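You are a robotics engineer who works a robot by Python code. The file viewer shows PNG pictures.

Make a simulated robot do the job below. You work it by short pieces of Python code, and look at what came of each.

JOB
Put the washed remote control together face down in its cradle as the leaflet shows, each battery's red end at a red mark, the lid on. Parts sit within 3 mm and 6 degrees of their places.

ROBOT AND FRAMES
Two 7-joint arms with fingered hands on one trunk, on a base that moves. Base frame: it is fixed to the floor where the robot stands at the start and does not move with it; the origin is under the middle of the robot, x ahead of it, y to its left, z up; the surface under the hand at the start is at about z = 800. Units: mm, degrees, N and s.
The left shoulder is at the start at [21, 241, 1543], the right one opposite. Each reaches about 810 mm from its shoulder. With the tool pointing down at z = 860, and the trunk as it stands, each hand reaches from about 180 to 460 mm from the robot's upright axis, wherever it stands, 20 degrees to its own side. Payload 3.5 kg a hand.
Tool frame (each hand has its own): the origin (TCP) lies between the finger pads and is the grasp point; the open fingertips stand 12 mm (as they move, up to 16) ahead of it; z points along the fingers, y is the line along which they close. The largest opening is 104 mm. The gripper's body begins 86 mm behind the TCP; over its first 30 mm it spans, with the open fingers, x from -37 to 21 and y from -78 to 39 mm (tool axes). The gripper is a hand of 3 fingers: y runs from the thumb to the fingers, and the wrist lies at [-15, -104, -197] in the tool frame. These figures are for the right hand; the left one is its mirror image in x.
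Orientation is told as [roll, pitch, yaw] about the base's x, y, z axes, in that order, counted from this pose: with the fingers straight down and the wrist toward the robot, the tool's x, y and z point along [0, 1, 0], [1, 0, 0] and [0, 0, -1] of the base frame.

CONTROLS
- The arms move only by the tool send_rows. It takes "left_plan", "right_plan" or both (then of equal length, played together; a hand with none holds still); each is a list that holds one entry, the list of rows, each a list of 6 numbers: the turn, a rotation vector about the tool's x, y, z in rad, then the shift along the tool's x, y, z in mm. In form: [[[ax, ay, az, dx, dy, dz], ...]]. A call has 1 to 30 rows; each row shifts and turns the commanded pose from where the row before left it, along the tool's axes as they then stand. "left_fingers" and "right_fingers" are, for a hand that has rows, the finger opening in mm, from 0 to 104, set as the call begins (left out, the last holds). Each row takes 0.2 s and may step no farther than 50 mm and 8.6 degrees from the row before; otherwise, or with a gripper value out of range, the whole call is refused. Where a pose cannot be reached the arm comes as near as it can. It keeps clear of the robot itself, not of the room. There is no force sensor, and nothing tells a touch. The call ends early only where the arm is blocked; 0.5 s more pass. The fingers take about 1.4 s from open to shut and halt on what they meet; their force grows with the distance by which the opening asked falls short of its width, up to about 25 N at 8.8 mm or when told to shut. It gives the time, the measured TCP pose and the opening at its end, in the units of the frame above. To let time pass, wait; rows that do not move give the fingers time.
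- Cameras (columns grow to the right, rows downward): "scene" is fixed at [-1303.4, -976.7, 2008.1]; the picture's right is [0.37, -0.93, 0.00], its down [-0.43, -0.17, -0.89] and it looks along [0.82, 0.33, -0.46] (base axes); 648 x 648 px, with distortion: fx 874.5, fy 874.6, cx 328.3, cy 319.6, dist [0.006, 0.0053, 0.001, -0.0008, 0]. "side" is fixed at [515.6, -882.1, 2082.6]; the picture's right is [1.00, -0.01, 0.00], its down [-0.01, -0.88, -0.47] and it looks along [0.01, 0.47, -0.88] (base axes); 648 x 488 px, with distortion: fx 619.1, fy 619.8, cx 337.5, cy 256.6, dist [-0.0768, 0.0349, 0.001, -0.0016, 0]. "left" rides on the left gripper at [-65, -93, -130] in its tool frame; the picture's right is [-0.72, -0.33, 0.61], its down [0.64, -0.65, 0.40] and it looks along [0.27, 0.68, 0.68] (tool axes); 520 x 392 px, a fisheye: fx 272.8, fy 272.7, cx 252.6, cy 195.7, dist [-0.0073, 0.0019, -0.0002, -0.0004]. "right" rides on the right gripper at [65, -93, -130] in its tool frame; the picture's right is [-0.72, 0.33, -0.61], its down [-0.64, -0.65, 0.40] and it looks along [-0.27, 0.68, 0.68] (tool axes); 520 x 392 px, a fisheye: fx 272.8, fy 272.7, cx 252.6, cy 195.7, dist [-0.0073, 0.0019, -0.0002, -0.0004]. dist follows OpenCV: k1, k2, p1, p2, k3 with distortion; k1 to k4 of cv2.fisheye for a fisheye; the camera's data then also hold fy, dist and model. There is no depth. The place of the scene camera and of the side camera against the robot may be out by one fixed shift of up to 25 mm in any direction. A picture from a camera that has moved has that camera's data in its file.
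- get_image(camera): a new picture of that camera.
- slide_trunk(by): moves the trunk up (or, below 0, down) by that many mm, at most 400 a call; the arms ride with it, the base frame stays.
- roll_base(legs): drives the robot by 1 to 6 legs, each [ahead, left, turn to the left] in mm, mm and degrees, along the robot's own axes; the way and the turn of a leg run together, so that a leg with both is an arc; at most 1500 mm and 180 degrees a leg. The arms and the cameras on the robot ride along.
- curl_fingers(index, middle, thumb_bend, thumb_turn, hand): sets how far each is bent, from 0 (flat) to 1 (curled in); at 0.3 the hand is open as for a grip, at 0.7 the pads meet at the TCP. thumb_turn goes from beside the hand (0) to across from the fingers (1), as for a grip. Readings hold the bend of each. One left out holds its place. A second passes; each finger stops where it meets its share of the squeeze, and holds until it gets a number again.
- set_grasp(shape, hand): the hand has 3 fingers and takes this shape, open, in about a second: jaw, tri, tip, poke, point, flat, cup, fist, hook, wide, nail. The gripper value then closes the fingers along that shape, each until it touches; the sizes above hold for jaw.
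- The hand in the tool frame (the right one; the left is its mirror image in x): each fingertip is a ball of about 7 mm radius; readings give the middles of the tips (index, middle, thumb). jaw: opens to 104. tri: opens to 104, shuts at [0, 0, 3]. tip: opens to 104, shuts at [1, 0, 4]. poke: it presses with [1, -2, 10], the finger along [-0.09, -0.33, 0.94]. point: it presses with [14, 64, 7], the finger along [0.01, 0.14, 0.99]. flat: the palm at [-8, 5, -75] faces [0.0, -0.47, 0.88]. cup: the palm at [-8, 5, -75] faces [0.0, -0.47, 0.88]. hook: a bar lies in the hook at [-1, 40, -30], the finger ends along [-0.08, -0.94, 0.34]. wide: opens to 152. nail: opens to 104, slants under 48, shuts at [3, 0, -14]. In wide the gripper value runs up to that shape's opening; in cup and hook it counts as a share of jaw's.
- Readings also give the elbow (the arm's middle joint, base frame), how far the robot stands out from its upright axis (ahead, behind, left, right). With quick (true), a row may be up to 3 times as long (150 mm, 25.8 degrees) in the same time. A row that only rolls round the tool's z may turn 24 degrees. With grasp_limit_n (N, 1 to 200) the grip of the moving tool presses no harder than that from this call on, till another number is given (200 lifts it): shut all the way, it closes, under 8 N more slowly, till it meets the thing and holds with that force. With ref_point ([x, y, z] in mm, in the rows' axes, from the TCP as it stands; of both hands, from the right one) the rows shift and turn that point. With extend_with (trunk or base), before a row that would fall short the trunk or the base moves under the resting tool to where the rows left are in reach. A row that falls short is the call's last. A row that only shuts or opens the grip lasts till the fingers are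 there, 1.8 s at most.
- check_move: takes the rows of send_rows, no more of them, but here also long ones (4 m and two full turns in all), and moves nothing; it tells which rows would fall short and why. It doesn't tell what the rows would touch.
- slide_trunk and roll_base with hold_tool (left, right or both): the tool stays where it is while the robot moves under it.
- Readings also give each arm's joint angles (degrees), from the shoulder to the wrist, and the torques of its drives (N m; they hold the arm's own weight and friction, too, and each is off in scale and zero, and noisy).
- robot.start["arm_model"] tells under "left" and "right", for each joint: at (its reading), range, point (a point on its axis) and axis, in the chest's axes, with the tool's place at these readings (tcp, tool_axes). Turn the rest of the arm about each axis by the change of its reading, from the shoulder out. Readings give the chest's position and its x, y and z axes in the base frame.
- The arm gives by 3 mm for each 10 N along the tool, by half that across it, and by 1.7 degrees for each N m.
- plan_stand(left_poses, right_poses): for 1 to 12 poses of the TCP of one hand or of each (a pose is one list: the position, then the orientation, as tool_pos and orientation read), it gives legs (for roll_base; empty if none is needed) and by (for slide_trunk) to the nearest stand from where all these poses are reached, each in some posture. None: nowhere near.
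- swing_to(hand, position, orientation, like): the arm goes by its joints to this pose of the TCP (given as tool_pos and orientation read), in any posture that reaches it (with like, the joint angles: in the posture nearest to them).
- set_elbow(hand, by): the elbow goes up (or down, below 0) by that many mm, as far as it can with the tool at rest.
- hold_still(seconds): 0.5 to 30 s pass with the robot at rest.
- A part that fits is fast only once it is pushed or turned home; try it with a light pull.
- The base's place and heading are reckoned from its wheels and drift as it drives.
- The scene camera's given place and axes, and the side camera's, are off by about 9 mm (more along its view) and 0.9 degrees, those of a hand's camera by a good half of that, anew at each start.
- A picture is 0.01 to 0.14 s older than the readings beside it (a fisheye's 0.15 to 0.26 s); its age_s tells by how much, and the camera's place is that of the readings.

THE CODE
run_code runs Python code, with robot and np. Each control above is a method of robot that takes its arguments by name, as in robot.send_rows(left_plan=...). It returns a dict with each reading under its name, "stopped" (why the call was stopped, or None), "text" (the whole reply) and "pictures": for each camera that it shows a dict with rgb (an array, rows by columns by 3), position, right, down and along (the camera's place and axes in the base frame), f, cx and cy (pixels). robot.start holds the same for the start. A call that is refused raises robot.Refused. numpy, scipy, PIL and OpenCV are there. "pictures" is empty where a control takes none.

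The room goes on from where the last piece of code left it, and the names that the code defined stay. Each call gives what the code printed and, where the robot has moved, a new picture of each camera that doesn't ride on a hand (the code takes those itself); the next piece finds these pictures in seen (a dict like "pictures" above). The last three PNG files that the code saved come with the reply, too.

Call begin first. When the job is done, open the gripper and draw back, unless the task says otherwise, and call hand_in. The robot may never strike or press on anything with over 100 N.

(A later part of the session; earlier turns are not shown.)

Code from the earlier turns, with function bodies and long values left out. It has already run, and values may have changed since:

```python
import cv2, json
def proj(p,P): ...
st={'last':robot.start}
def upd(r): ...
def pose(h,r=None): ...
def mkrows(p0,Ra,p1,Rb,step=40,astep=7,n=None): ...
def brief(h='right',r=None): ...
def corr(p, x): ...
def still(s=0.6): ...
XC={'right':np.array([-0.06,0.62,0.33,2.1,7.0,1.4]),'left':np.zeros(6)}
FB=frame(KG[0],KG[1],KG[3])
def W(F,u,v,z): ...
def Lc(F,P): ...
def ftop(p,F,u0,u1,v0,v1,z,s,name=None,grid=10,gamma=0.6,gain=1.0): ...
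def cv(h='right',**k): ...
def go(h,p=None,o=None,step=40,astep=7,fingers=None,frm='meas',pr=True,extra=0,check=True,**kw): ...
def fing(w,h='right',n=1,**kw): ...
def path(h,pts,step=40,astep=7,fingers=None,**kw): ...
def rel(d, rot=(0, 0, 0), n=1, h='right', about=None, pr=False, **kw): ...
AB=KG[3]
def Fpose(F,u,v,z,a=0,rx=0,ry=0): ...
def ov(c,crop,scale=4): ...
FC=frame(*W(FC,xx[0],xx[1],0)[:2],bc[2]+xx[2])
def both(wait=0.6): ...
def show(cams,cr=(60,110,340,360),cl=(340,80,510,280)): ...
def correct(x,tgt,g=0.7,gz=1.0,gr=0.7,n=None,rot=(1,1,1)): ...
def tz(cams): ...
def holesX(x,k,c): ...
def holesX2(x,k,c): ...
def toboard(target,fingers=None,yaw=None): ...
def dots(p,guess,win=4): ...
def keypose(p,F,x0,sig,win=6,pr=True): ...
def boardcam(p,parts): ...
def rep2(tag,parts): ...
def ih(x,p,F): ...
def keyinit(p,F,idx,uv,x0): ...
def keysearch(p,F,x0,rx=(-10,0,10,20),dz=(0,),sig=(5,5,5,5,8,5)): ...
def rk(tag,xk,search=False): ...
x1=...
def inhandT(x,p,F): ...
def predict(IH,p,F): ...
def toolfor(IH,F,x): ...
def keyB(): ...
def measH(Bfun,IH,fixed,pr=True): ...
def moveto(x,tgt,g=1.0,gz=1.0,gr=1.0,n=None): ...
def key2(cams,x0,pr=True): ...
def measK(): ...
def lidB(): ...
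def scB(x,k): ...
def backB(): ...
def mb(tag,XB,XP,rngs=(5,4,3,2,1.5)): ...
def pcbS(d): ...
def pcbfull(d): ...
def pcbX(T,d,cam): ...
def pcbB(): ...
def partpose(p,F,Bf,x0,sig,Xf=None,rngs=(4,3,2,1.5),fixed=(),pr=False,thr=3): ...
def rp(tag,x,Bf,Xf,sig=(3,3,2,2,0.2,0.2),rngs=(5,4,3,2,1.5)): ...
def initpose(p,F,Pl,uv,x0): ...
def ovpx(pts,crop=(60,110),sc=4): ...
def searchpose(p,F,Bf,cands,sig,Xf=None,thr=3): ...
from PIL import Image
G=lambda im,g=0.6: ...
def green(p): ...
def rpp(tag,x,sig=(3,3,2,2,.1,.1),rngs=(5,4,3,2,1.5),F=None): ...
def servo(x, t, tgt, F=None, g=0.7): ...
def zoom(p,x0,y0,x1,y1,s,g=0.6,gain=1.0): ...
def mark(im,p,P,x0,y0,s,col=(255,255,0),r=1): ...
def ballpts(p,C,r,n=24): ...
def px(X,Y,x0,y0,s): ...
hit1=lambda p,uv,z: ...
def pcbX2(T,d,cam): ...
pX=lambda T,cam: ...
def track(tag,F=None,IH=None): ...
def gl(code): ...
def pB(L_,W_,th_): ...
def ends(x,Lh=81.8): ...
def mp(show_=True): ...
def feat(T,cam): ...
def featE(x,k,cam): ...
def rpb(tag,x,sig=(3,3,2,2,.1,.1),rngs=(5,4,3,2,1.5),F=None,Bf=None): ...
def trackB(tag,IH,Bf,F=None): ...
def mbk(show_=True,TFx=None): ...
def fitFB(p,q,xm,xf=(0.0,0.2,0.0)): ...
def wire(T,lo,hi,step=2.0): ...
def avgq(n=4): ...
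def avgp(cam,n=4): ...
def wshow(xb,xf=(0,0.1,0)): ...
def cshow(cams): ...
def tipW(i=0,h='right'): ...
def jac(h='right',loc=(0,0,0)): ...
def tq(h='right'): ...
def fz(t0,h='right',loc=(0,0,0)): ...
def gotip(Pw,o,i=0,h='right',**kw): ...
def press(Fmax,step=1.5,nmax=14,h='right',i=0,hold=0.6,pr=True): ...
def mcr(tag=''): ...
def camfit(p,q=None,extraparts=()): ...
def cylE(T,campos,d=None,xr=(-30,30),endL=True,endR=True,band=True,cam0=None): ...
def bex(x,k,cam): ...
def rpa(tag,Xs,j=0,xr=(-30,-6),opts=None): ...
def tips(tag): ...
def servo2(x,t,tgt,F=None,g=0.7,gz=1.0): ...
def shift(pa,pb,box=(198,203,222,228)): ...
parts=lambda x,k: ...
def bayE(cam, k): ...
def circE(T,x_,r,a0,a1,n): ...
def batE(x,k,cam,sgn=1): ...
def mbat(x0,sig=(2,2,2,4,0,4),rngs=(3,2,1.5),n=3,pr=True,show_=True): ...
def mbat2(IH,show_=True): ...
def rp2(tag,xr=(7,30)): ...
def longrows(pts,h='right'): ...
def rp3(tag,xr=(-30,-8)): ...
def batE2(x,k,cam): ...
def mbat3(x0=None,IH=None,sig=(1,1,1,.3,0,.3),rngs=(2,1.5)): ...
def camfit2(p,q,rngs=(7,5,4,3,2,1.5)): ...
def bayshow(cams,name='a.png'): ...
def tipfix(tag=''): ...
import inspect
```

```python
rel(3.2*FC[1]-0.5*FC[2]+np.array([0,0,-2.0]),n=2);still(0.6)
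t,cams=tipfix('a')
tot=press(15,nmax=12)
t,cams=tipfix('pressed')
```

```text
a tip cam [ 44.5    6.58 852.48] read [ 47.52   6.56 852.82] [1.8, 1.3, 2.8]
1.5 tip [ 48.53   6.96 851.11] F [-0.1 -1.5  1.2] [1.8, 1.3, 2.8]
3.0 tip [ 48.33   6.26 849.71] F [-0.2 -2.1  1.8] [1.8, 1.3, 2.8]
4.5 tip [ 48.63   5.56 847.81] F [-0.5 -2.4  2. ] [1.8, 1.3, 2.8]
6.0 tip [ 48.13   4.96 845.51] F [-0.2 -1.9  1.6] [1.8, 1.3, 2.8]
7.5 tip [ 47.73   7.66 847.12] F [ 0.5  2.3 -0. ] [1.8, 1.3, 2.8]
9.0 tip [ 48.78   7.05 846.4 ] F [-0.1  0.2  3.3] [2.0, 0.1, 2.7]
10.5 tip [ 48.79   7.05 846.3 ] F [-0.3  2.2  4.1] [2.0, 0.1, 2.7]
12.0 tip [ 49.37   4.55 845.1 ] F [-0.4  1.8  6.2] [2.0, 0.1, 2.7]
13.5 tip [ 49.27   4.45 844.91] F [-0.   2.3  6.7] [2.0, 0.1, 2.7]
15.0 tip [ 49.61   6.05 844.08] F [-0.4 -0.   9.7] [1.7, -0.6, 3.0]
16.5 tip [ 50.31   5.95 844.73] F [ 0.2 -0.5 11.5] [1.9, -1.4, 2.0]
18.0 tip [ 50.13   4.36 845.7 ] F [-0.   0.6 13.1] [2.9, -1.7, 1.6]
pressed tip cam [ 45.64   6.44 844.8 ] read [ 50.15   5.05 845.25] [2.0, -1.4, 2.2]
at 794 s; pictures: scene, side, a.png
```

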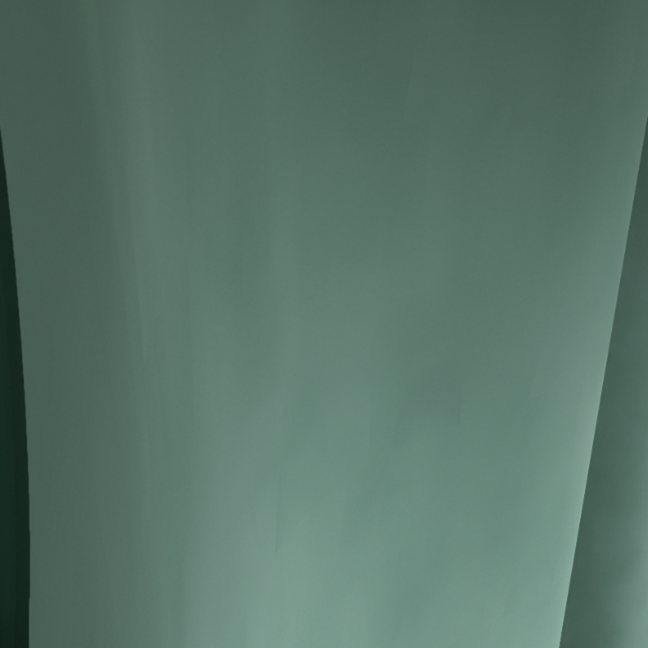

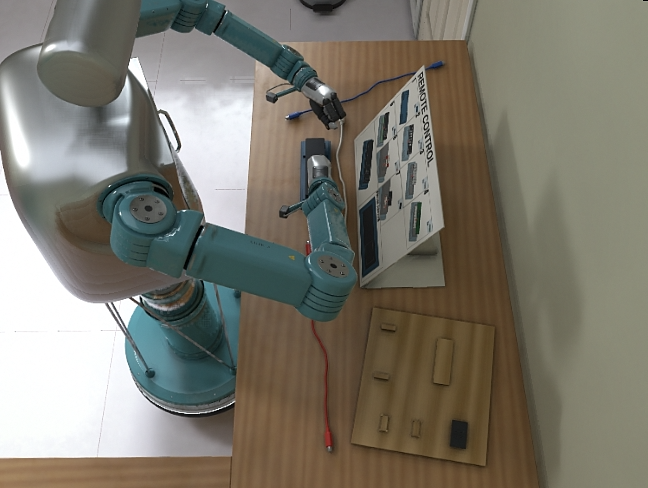

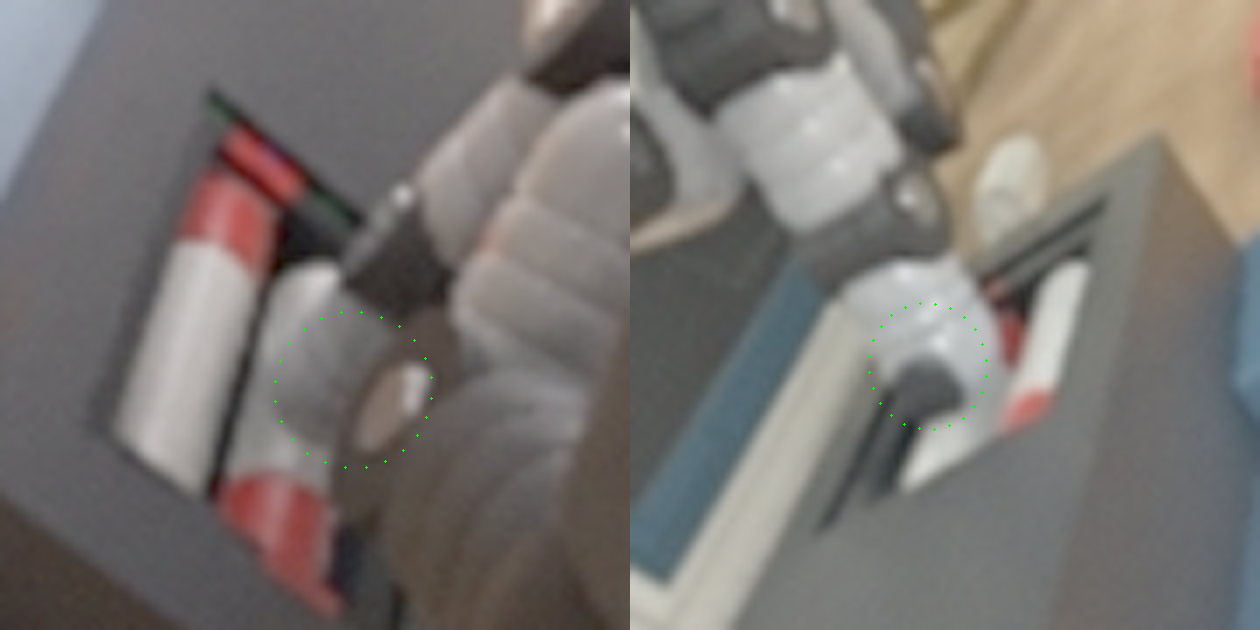

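```python
tot2=press(4,nmax=3)
rel([0,0,tot+tot2-3+4],n=4);still(0.6)
t,cams=tipfix('lifted')
brief('right');print(st['last']['right_joint angles'])
```

```text
1.5 tip [ 49.23   5.96 844.34] F [-0.4 -2.8  3.1] [1.8, 0.0, 2.2]
3.0 tip [ 45.24   5.36 845.  ] F [-1.6 -4.7  5.8] [1.5, 4.0, 4.0]
lifted tip cam [ 44.7    7.15 853.58] read [ 48.2    6.86 853.61] [2.2, 1.0, 2.8]
right t 799.1 pos [471.1, -2.5, 855.9] ori [0.0, -20.0, 89.7] w 0.0 stopped None
[74.9, 35.2, -109.7, 102.0, 23.2, -9.8, 45.0]
at 799 s; pictures: scene, side, a.png
```

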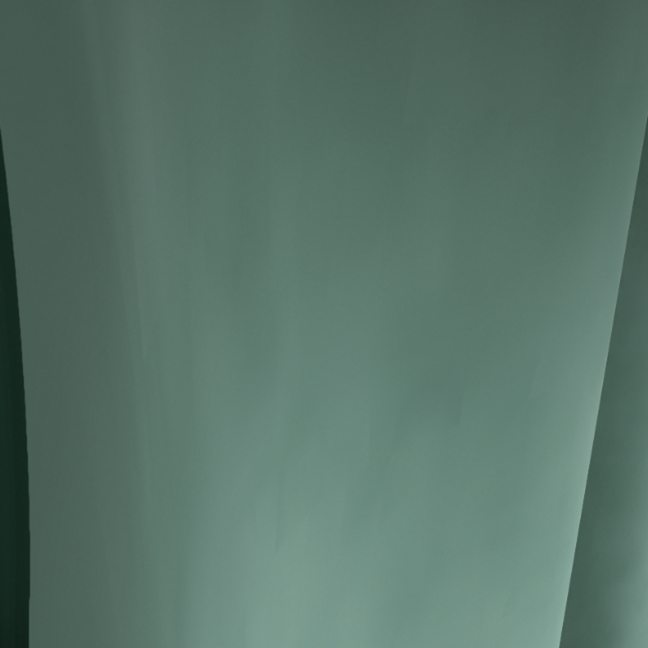

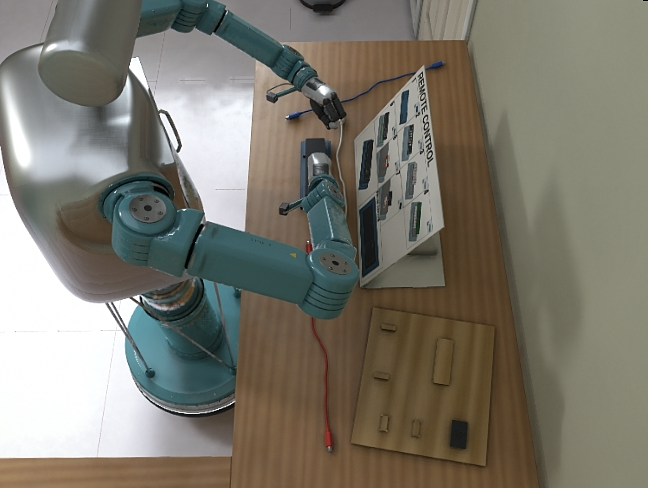

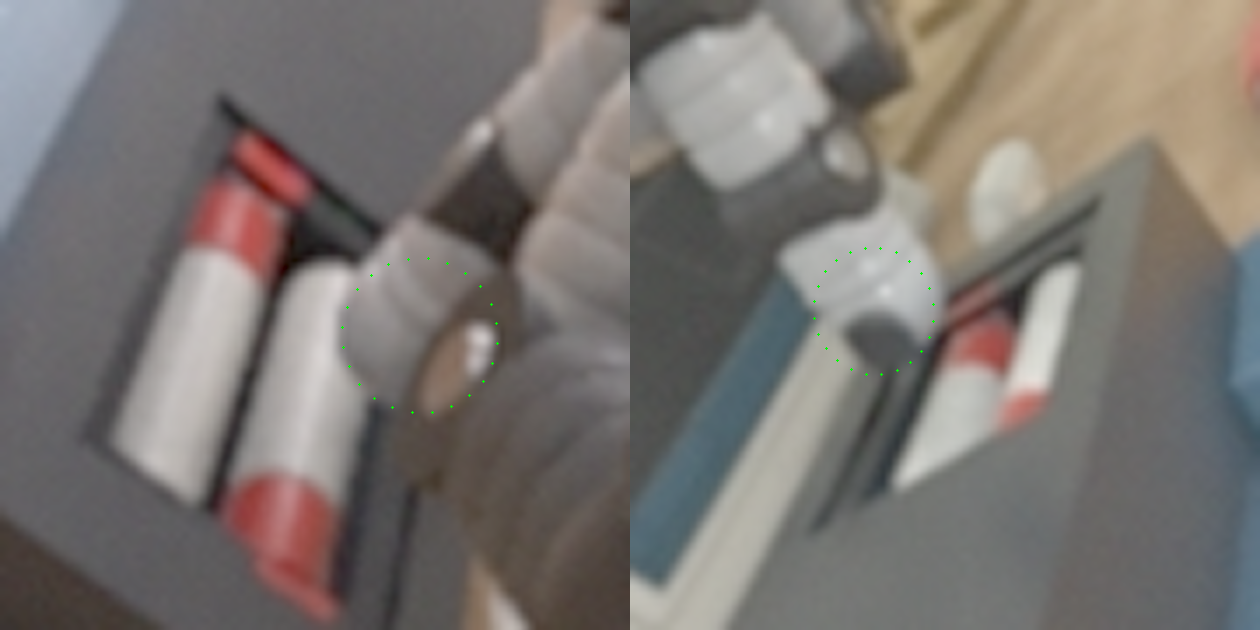

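```python
rel(-13.5*FC[2],n=4);still(0.6)
t,cams=tipfix('a')
e=-6.7-t[1]
if abs(e)>0.6:
    rel(0.7*e*FC[2],n=1);still(0.6);t,cams=tipfix('b')
```

```text
a tip cam [ 44.12  -7.32 854.04] read [ 48.48  -8.64 854.61] [2.2, 1.0, 2.8]
b tip cam [ 44.18  -7.32 853.97] read [ 48.58  -8.64 854.61] [2.2, 1.0, 2.8]
at 803 s; pictures: scene, side, a.png
```

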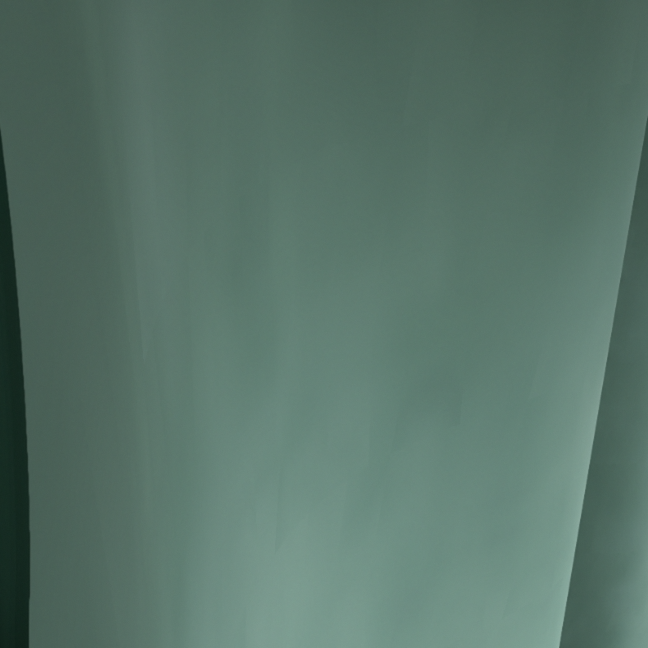

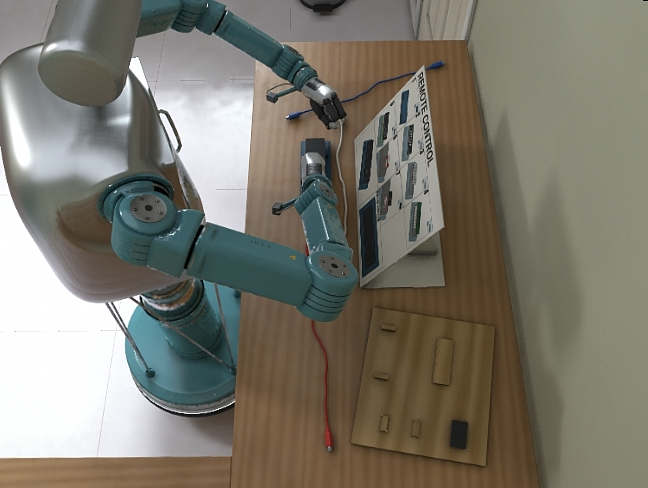

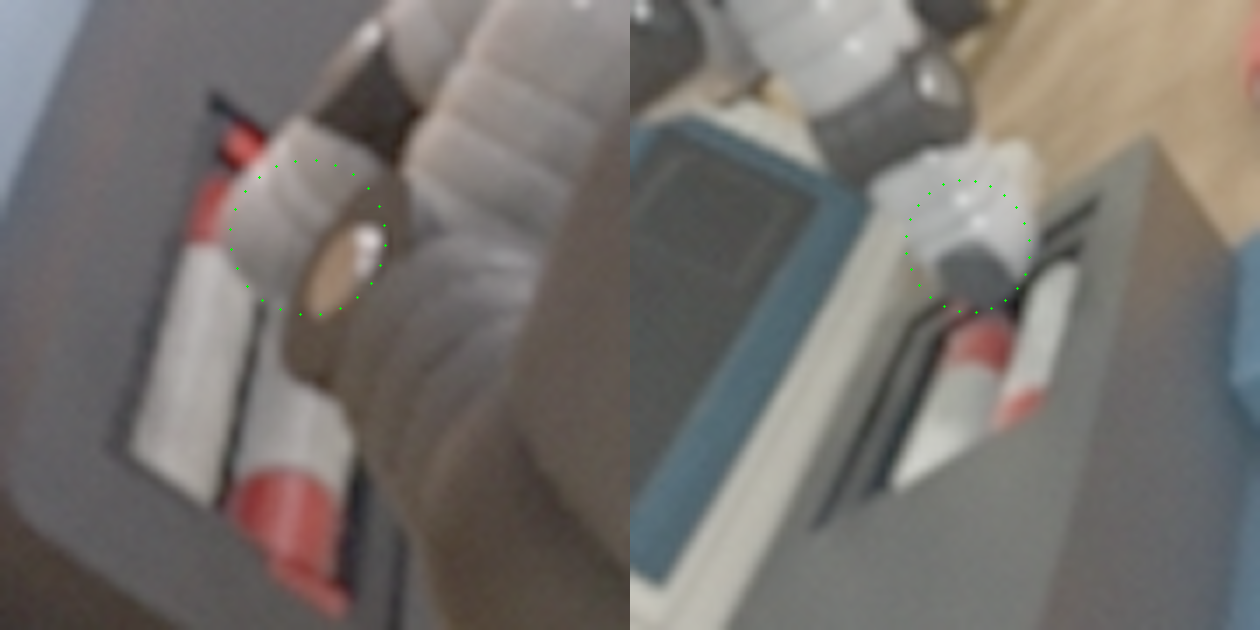

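```python
rel(1.0*FC[2]+np.array([0,0,-3]),n=1);still(0.5)
t,cams=tipfix('a')
tot=press(15,nmax=14)
t,cams=tipfix('pressed')
import shutil;shutil.copy('a.png','b.png')
rel([0,0,tot+2],n=4);still(0.6)
t,cams=tipfix('lifted')
brief('right');print(st['last']['right_joint angles'])
```

```text
a tip cam [ 44.93  -6.2  851.47] read [ 48.69  -6.74 852.11] [2.2, 1.0, 2.8]
1.5 tip [ 48.49  -7.54 849.11] F [ 0.4 -2.   2.2] [2.2, 1.0, 2.8]
3.0 tip [ 48.79  -6.14 845.61] F [ 0.4 -2.1  1.9] [2.2, 1.0, 2.8]
4.5 tip [ 48.99  -6.14 846.81] F [0.6 0.6 0.6] [2.2, 1.0, 2.8]
6.0 tip [ 45.76  -7.53 844.65] F [ 0.  -1.   3.4] [3.0, 4.1, 3.7]
7.5 tip [ 50.99  -8.15 845.8 ] F [0.6 3.8 2.3] [3.5, -1.9, 2.5]
9.0 tip [ 50.9   -6.55 846.36] F [ 0.3 -1.9  6.4] [1.8, -1.0, 1.8]
10.5 tip [ 49.05  -7.35 845.61] F [0.7 0.3 7.1] [2.4, -0.5, 2.9]
12.0 tip [ 47.26  -6.85 845.9 ] F [0.3 1.7 8.2] [2.1, 1.8, 2.7]
13.5 tip [ 47.16  -6.75 846.31] F [-0.4  1.6 10.9] [2.1, 1.8, 2.7]
15.0 tip [ 46.37  -6.74 845.82] F [-0.6 -1.7 14.8] [2.0, 2.8, 3.4]
16.5 tip [ 46.35  -6.74 845.95] F [ 1.1  3.8 13.6] [2.5, 0.8, 2.5]
18.0 tip [ 46.19  -5.74 843.28] F [ 1.5  5.8 16.2] [2.0, 0.2, 3.1]
pressed tip cam [ 43.12  -6.63 846.33] read [ 46.75  -6.94 846.64] [2.3, -2.1, 1.4]
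lifted tip cam [ 45.44  -6.31 851.85] read [ 48.43  -6.74 852.06] [2.4, -0.4, 3.3]
right t 816.4 pos [457.7, -1.6, 855.3] ori [0.0, -20.0, 89.7] w 0.0 stopped None
[73.2, 35.3, -108.7, 104.1, 19.0, -12.1, 47.9]
at 816 s; pictures: scene, side, b.png, a.png
```

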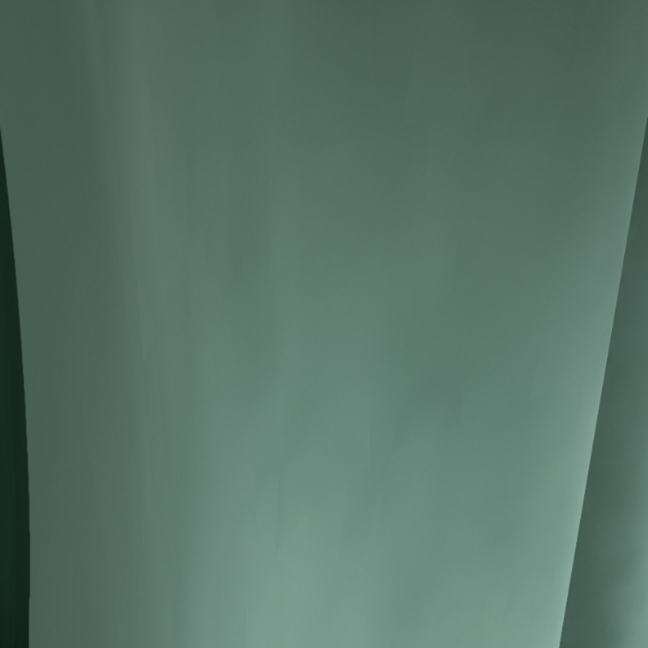

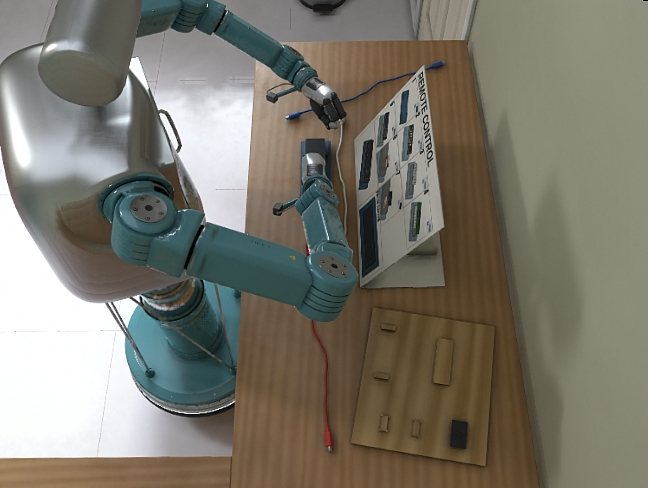

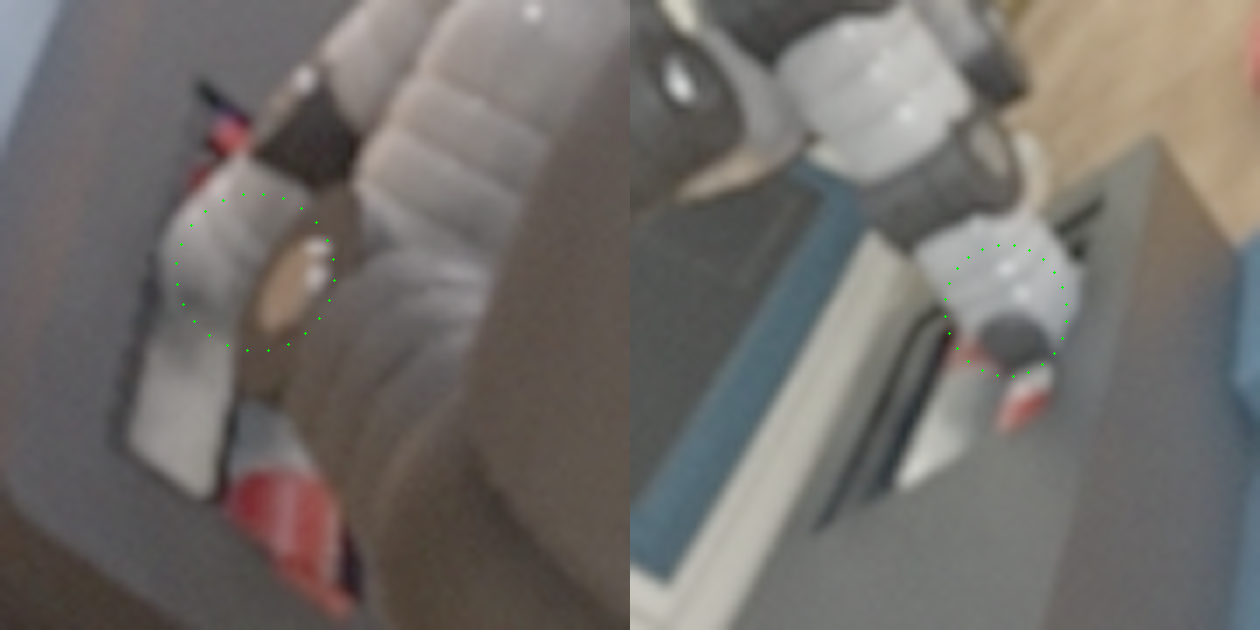

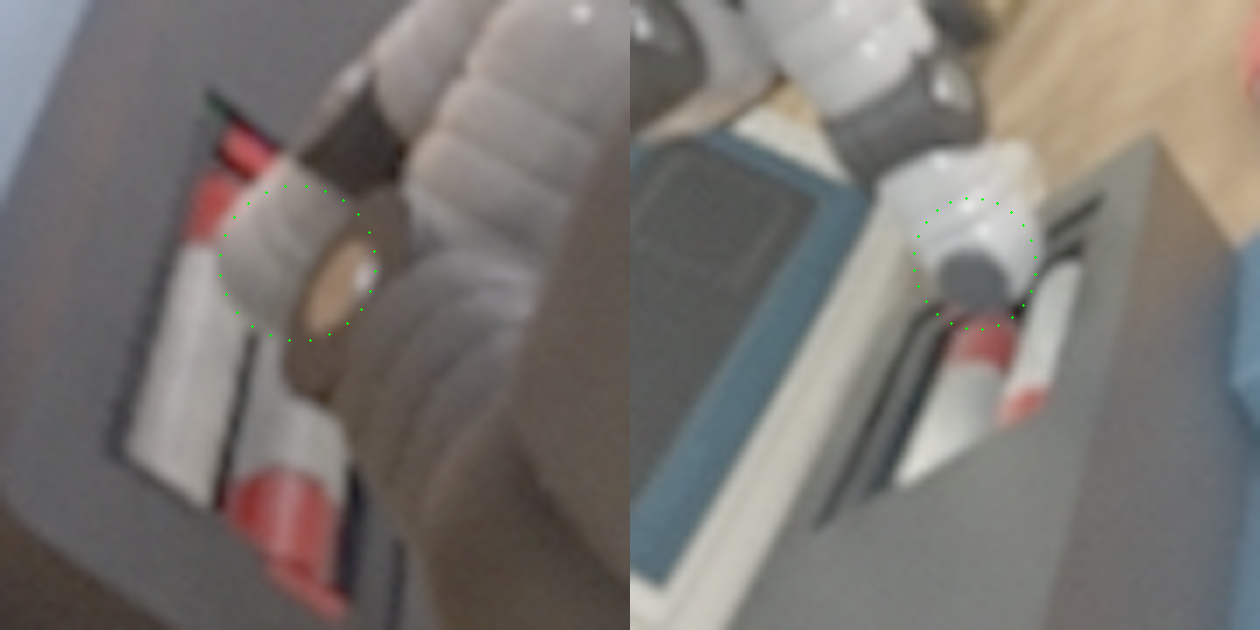

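```python
rel([0,0,35],n=3)
print(st['last']['right_joint angles'])
for yaw,pit in [(75,-15),(60,-10),(40,-5),(20,0),(0,0)]:
    go('right',[465,-10,895],[0,pit,yaw],pr=False);print(yaw,st['last']['right_joint angles'],st['last']['right_tool_pos'],st['last']['right_orientation'])
```

```text
[79.4, 36.7, -110.3, 109.3, 23.0, -14.6, 48.6]
75 [73.9, 37.2, -102.6, 116.2, 18.4, -36.2, 58.1] [465.8, -10.2, 894.7] [-0.1, -15.2, 75.1]
60 [70.4, 32.4, -98.0, 118.8, 17.7, -56.9, 67.6] [463.6, -10.4, 894.2] [0.1, -10.1, 60.1]
40 [67.8, 24.2, -93.9, 117.2, 19.2, -79.5, 80.9] [464.1, -11.0, 895.9] [0.2, -4.8, 39.8]
20 [65.7, 16.3, -89.5, 111.1, 23.3, -95.5, 92.5] [466.9, -9.5, 895.5] [-0.1, 0.1, 20.1]
0 [61.6, 9.0, -85.6, 104.8, 21.2, -110.0, 105.6] [465.0, -9.5, 894.2] [-0.1, -0.1, -0.2]
at 822 s; pictures: scene, side
```

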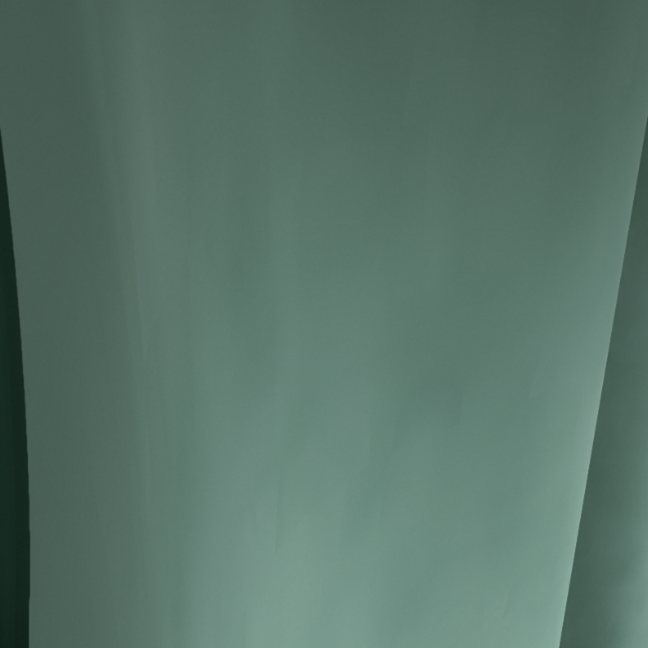

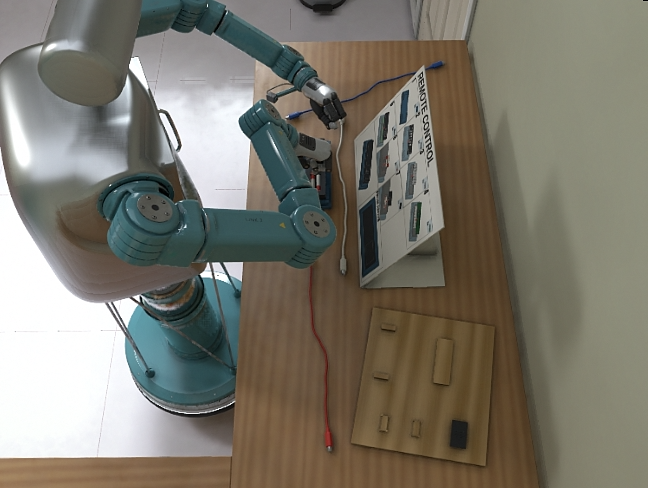

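```python
print(st['last']['right_elbow'])
r=upd(robot.set_elbow(hand='right',by=-30));print(r['right_joint angles'],r['right_elbow'],r['right_tool_pos'])
upd(robot.set_grasp(shape='tri',hand='right'));still(1);fing(62,n=3);still(0.8)
print(st['last']['right_fingertips'],st['last']['right_bend'])
go('right',[465,-5,872],[0,0,0])
still(0.6)
p,q=both();cams=camfit2(p,q);bayshow(cams)
print(st['last']['right_joint angles'])
```

```text
[453.9, -289.3, 1074.4]
[54.9, 8.1, -78.9, 104.9, 13.5, -112.1, 98.2] [430.0, -292.6, 1047.2] [463.4, -8.4, 894.0]
[[8.0, 37.7, 3.6], [-8.2, 38.7, 3.7], [0.6, -38.8, 3.6]] [0.46, 0.46, 0.47, 1.0]
right t 828.5 pos [464.7, -4.5, 870.8] ori [-0.1, -0.1, -0.1] w 61.6 stopped None
[53.2, 7.7, -80.4, 101.7, 11.6, -108.8, 98.8]
at 830 s; pictures: scene, side, a.png
```

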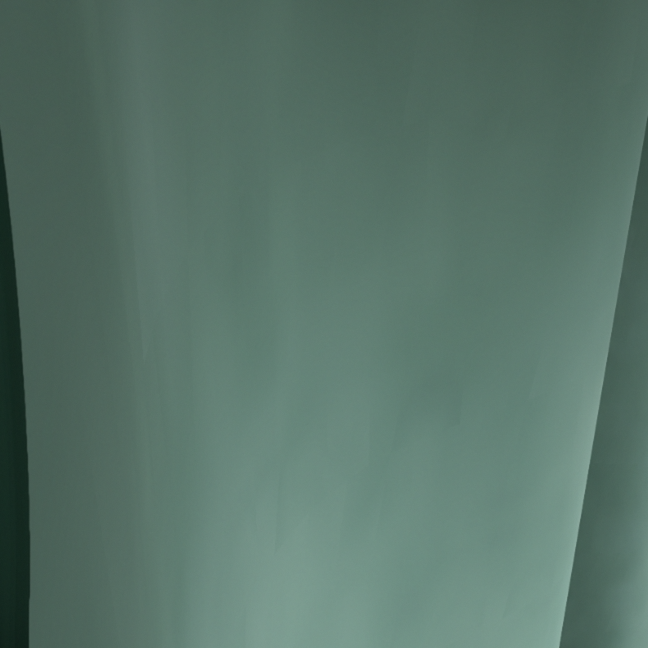

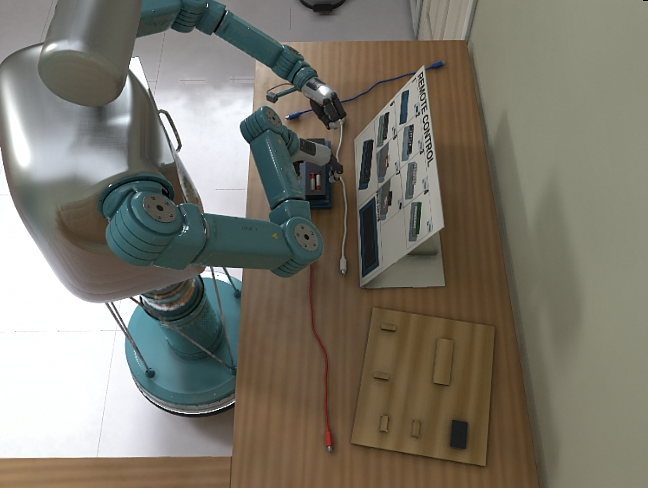

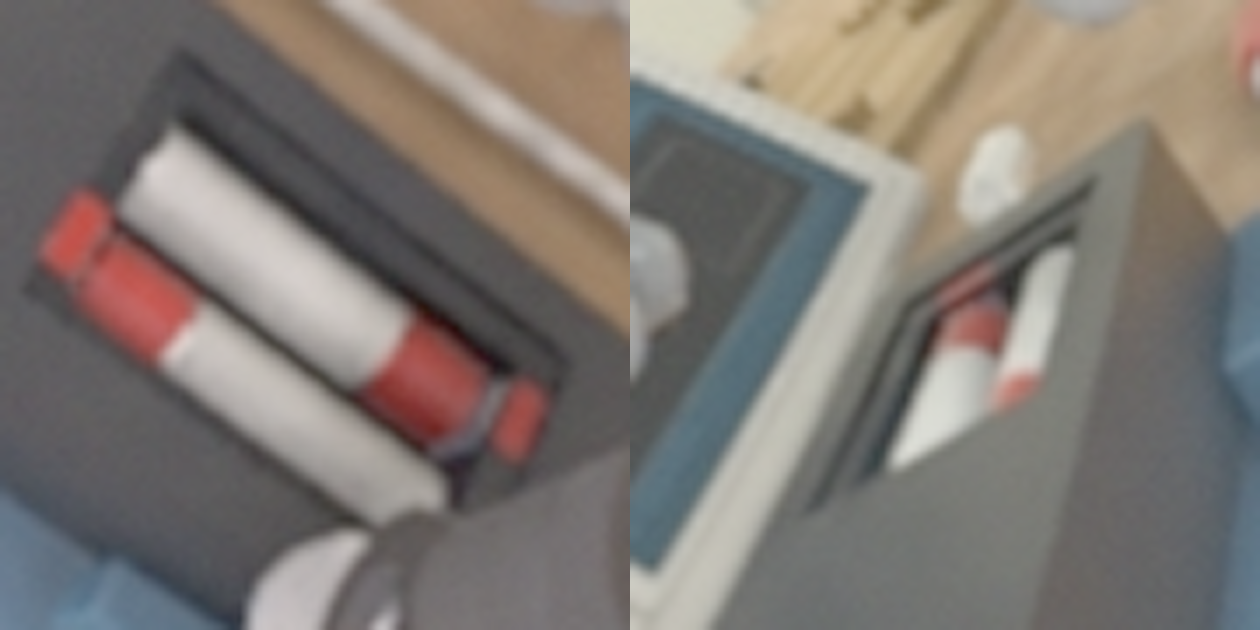

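```python
tg=W(FB,148,50,848);print(tg)
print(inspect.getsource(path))
go('right',[470,-60,885],[0,0,0])
path('right',[([505,-250,880],[0,0,0]),([540,-420,875],[0,0,-3]),(tg+np.array([0,0,15]),[0,0,AB])])
print(st['last']['right_joint angles'])
go('right',tg,[0,-2,AB])
still(0.5)
c,x,t=rpb('lid',[148,50,817.7,-0.7,0,0],Bf=lidB(),sig=(4,4,1,3,.1,.1))
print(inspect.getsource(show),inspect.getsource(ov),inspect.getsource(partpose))
```

```text
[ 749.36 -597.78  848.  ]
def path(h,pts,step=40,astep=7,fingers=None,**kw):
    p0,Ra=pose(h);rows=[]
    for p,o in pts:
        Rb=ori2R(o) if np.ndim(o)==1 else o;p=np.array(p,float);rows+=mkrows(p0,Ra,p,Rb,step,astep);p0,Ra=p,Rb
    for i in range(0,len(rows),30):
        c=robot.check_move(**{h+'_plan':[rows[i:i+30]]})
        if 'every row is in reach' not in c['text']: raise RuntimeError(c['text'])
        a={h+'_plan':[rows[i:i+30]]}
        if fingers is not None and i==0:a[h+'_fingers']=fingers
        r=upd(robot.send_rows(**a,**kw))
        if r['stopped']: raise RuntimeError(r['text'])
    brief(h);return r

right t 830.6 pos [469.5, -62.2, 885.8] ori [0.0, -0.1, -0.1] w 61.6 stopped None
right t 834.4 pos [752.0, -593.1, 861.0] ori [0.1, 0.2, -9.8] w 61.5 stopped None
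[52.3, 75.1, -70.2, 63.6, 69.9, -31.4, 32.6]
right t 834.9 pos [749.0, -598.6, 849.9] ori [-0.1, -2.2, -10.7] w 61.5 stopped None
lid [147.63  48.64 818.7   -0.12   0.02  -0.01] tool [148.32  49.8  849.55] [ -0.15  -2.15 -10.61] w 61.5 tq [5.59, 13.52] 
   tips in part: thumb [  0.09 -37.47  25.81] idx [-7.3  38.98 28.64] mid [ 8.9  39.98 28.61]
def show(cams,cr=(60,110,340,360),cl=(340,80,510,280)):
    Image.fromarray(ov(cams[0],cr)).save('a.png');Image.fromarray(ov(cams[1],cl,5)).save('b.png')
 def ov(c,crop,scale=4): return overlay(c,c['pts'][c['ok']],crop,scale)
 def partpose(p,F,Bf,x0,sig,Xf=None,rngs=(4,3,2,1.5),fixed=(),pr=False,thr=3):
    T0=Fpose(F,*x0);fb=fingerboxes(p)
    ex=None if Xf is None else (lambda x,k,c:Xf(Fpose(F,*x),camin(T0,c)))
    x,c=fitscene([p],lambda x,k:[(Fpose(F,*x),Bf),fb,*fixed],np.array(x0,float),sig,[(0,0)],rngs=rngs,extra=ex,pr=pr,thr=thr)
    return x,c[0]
at 836 s; pictures: scene, side
```

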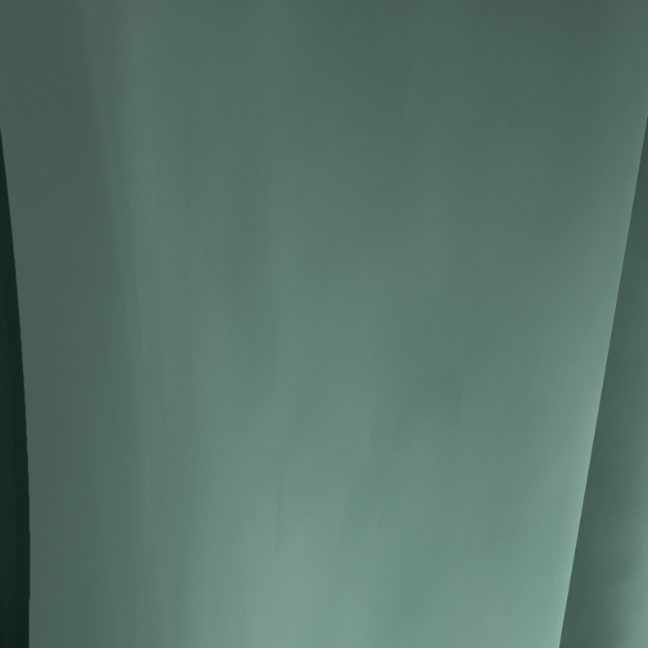

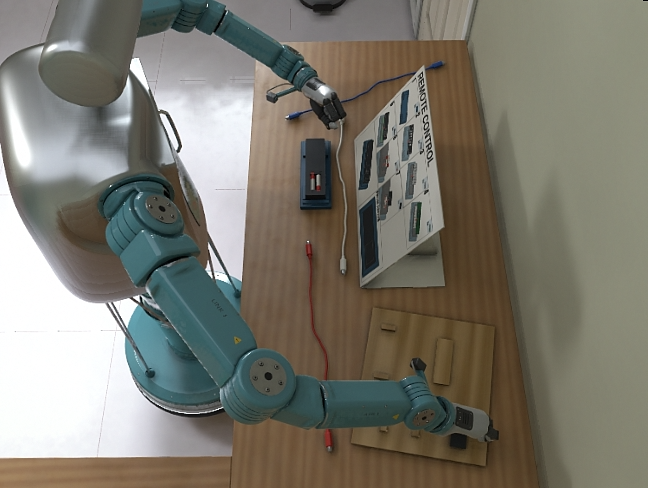

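```python
def lidshow(c,x,F=None,name='a.png',hw=60,s=8):
    F=F or FB;T=Fpose(F,*x);uv=proj(c,T[0][None])[0].astype(int);box=(uv[0]-hw,uv[1]-hw,uv[0]+hw,uv[1]+hw)
    im=zoom(c,*box,s,0.6,1.2);im2=im.copy();mark(im2,c,c['pts'][c['ok']],box[0],box[1],s,(0,255,0))
    Image.fromarray(np.hstack([im,im2])).save(name)
lidshow(c,x,s=6)
Image.fromarray(c['rgb']).resize((1040,784)).save('b.png')
```

```text
at 836 s; pictures: a.png, b.png
```

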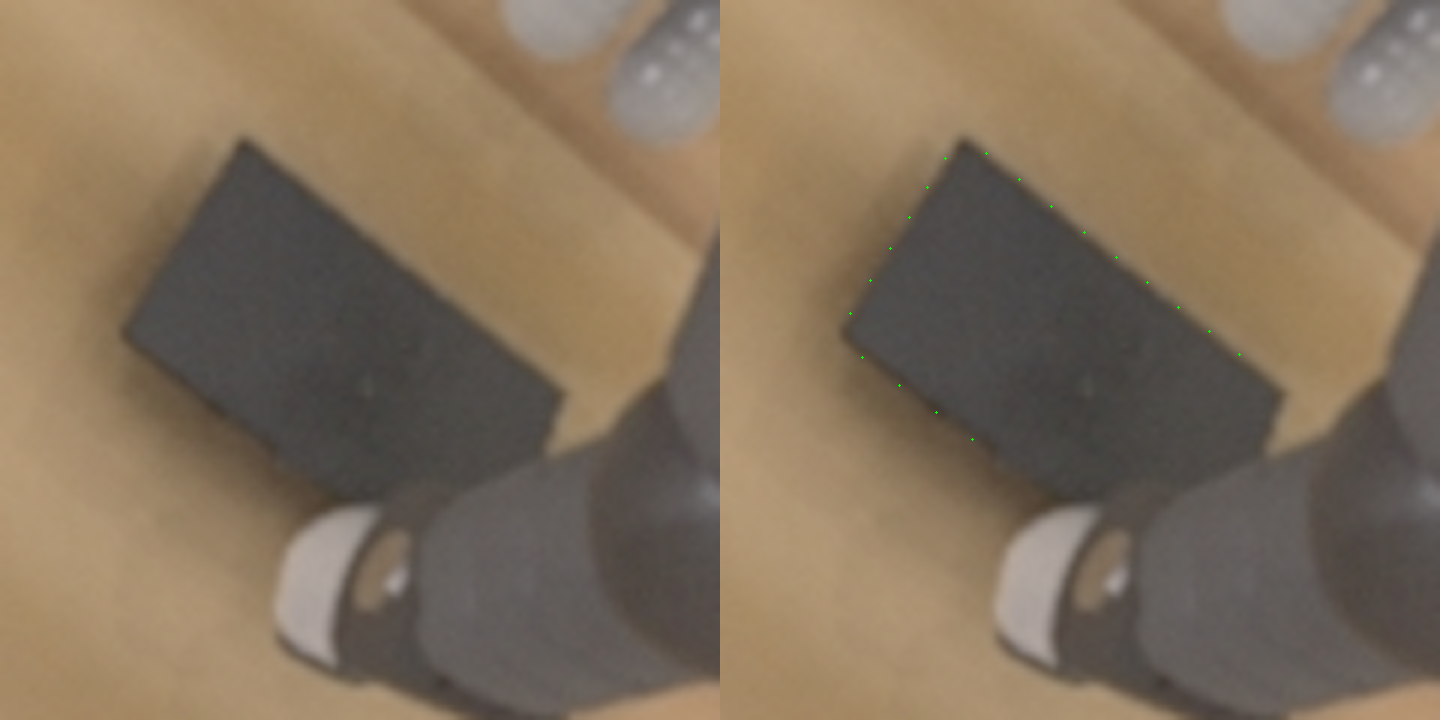

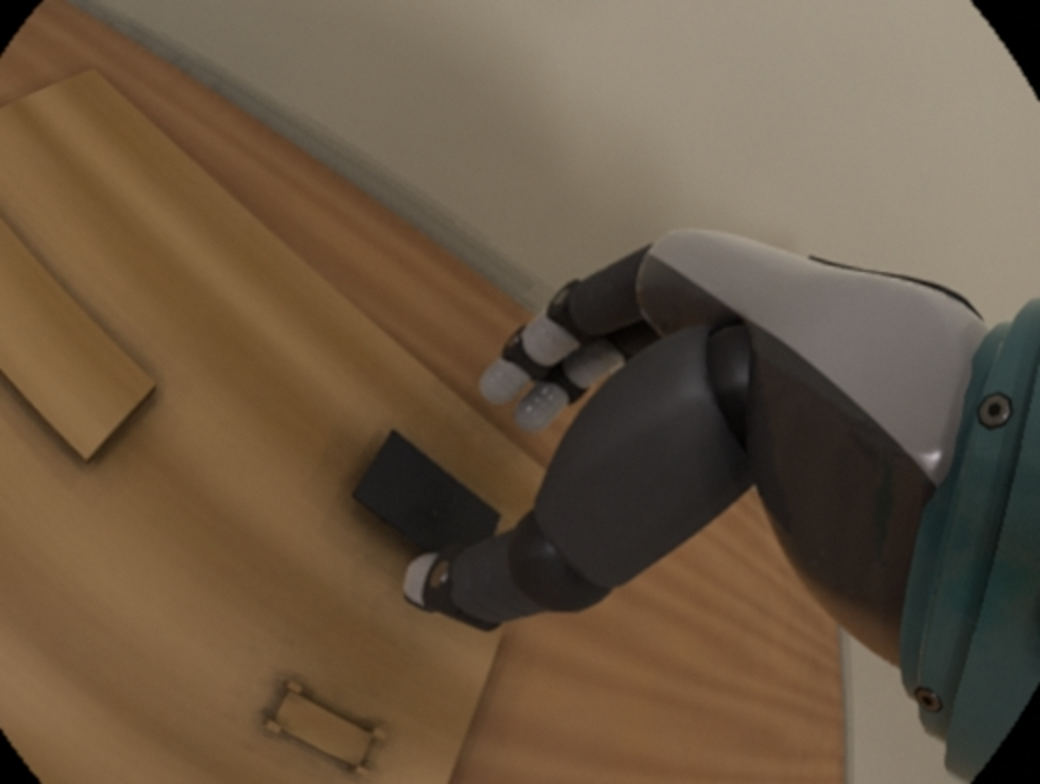

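```python
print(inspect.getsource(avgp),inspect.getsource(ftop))
rel(22*FB[1]*-1+np.array([0,0,0]),n=2);still(0.6)
pa=corr(avgp('right',8),XC['right'])
x1,c1=partpose(pa,FB,lidB(),x,(3,3,2,2,.1,.1),None,(5,4,3,2,1.5));print(x1)
def stretch(p,F,x,name,s=14,lo=None,hi=None,m=8):
    T=Fpose(F,*x);us=np.arange(-27-m,27+m,1/s);vs=np.arange(16+m,-16-m,-1/s);U,Vv=np.meshgrid(us,vs)
    P=T[0]+U.reshape(-1,1)*T[1][:,0]+Vv.reshape(-1,1)*T[1][:,1]
    uv=proj(p,P).reshape(*U.shape,2).astype(np.float32)
    im=cv2.remap(p['rgb'].astype(np.float32),uv[...,0],uv[...,1],cv2.INTER_CUBIC)
    g=im.mean(2);cc=g[(abs(U)<22)&(abs(Vv)<12)];lo=np.percentile(cc,2)-6 if lo is None else lo;hi=np.percentile(cc,90)+8 if hi is None else hi
    Image.fromarray(np.clip((g-lo)/(hi-lo)*255,0,255).astype(np.uint8)).save(name)
stretch(pa,FB,x1,'b.png');lidshow(c1,x1,s=6)
```

```text
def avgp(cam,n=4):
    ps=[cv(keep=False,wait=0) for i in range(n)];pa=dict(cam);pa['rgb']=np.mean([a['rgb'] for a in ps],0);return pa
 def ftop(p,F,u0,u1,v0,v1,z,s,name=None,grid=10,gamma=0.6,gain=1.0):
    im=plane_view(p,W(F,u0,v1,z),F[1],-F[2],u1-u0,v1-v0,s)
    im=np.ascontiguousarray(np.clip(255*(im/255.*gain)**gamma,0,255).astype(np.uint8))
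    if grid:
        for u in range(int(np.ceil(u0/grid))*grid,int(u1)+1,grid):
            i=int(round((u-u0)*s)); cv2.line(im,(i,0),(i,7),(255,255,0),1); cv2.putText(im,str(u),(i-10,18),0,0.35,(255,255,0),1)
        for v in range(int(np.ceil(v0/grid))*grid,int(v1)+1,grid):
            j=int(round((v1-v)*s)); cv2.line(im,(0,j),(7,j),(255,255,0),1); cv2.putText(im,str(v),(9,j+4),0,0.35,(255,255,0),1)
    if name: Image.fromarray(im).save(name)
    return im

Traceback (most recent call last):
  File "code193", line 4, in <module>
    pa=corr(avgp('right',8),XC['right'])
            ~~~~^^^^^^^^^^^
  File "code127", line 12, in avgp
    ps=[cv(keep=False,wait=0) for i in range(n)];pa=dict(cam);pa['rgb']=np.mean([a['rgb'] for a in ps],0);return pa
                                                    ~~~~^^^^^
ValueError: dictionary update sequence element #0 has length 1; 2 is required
at 837 s; pictures: scene, side
```

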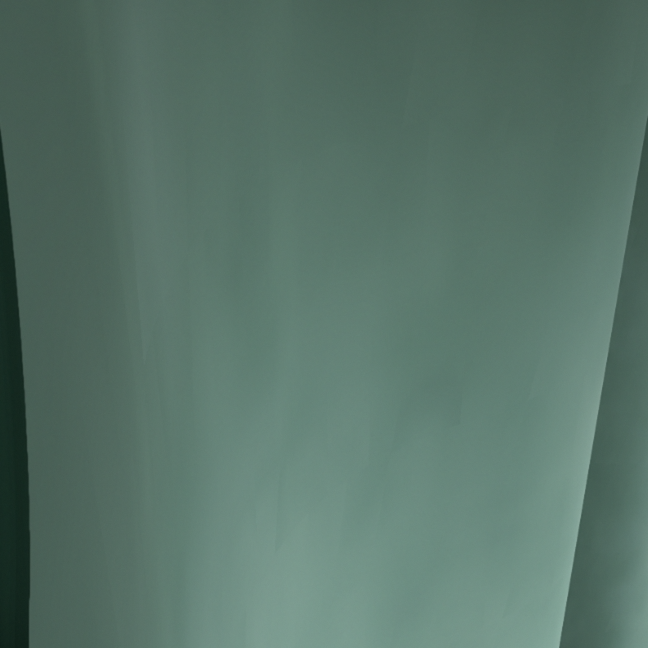

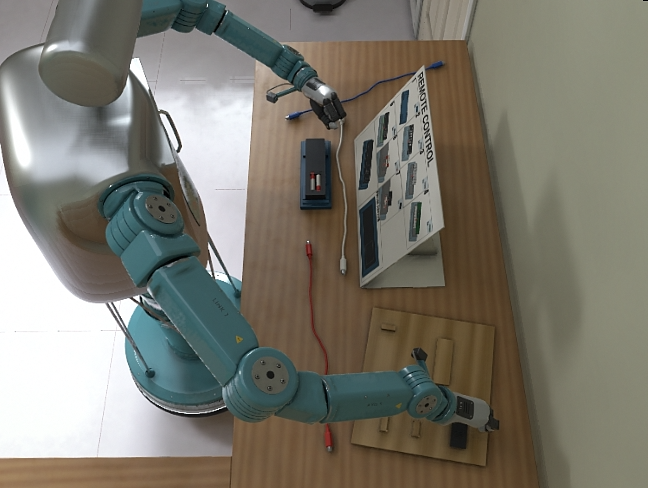

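```python
def stretch(p,F,x,name,s=14,lo=None,hi=None,m=8):
    T=Fpose(F,*x);us=np.arange(-27-m,27+m,1/s);vs=np.arange(16+m,-16-m,-1/s);U,Vv=np.meshgrid(us,vs)
    P=T[0]+U.reshape(-1,1)*T[1][:,0]+Vv.reshape(-1,1)*T[1][:,1]
    uv=proj(p,P).reshape(*U.shape,2).astype(np.float32)
    im=cv2.remap(p['rgb'].astype(np.float32),uv[...,0],uv[...,1],cv2.INTER_CUBIC)
    g=im.mean(2);cc=g[(abs(U)<22)&(abs(Vv)<12)];lo=np.percentile(cc,2)-6 if lo is None else lo;hi=np.percentile(cc,90)+8 if hi is None else hi
    Image.fromarray(np.clip((g-lo)/(hi-lo)*255,0,255).astype(np.uint8)).save(name)
go('right',W(FB,178,55,845),[0,-2,AB]);still(0.6)
p_=cv(keep=False);pa=avgp(p_,8)
x1,c1=partpose(pa,FB,lidB(),x,(3,3,2,2,.1,.1),None,(5,4,3,2,1.5));print(x1)
stretch(pa,FB,x1,'b.png');lidshow(c1,x1,s=6)
```

```text
right t 838.4 pos [747.5, -628.6, 844.5] ori [-0.1, -2.2, -10.7] w 61.5 stopped None
[148.43  48.73 818.49  -0.46   0.05   0.01]
at 840 s; pictures: scene, side, b.png, a.png
```

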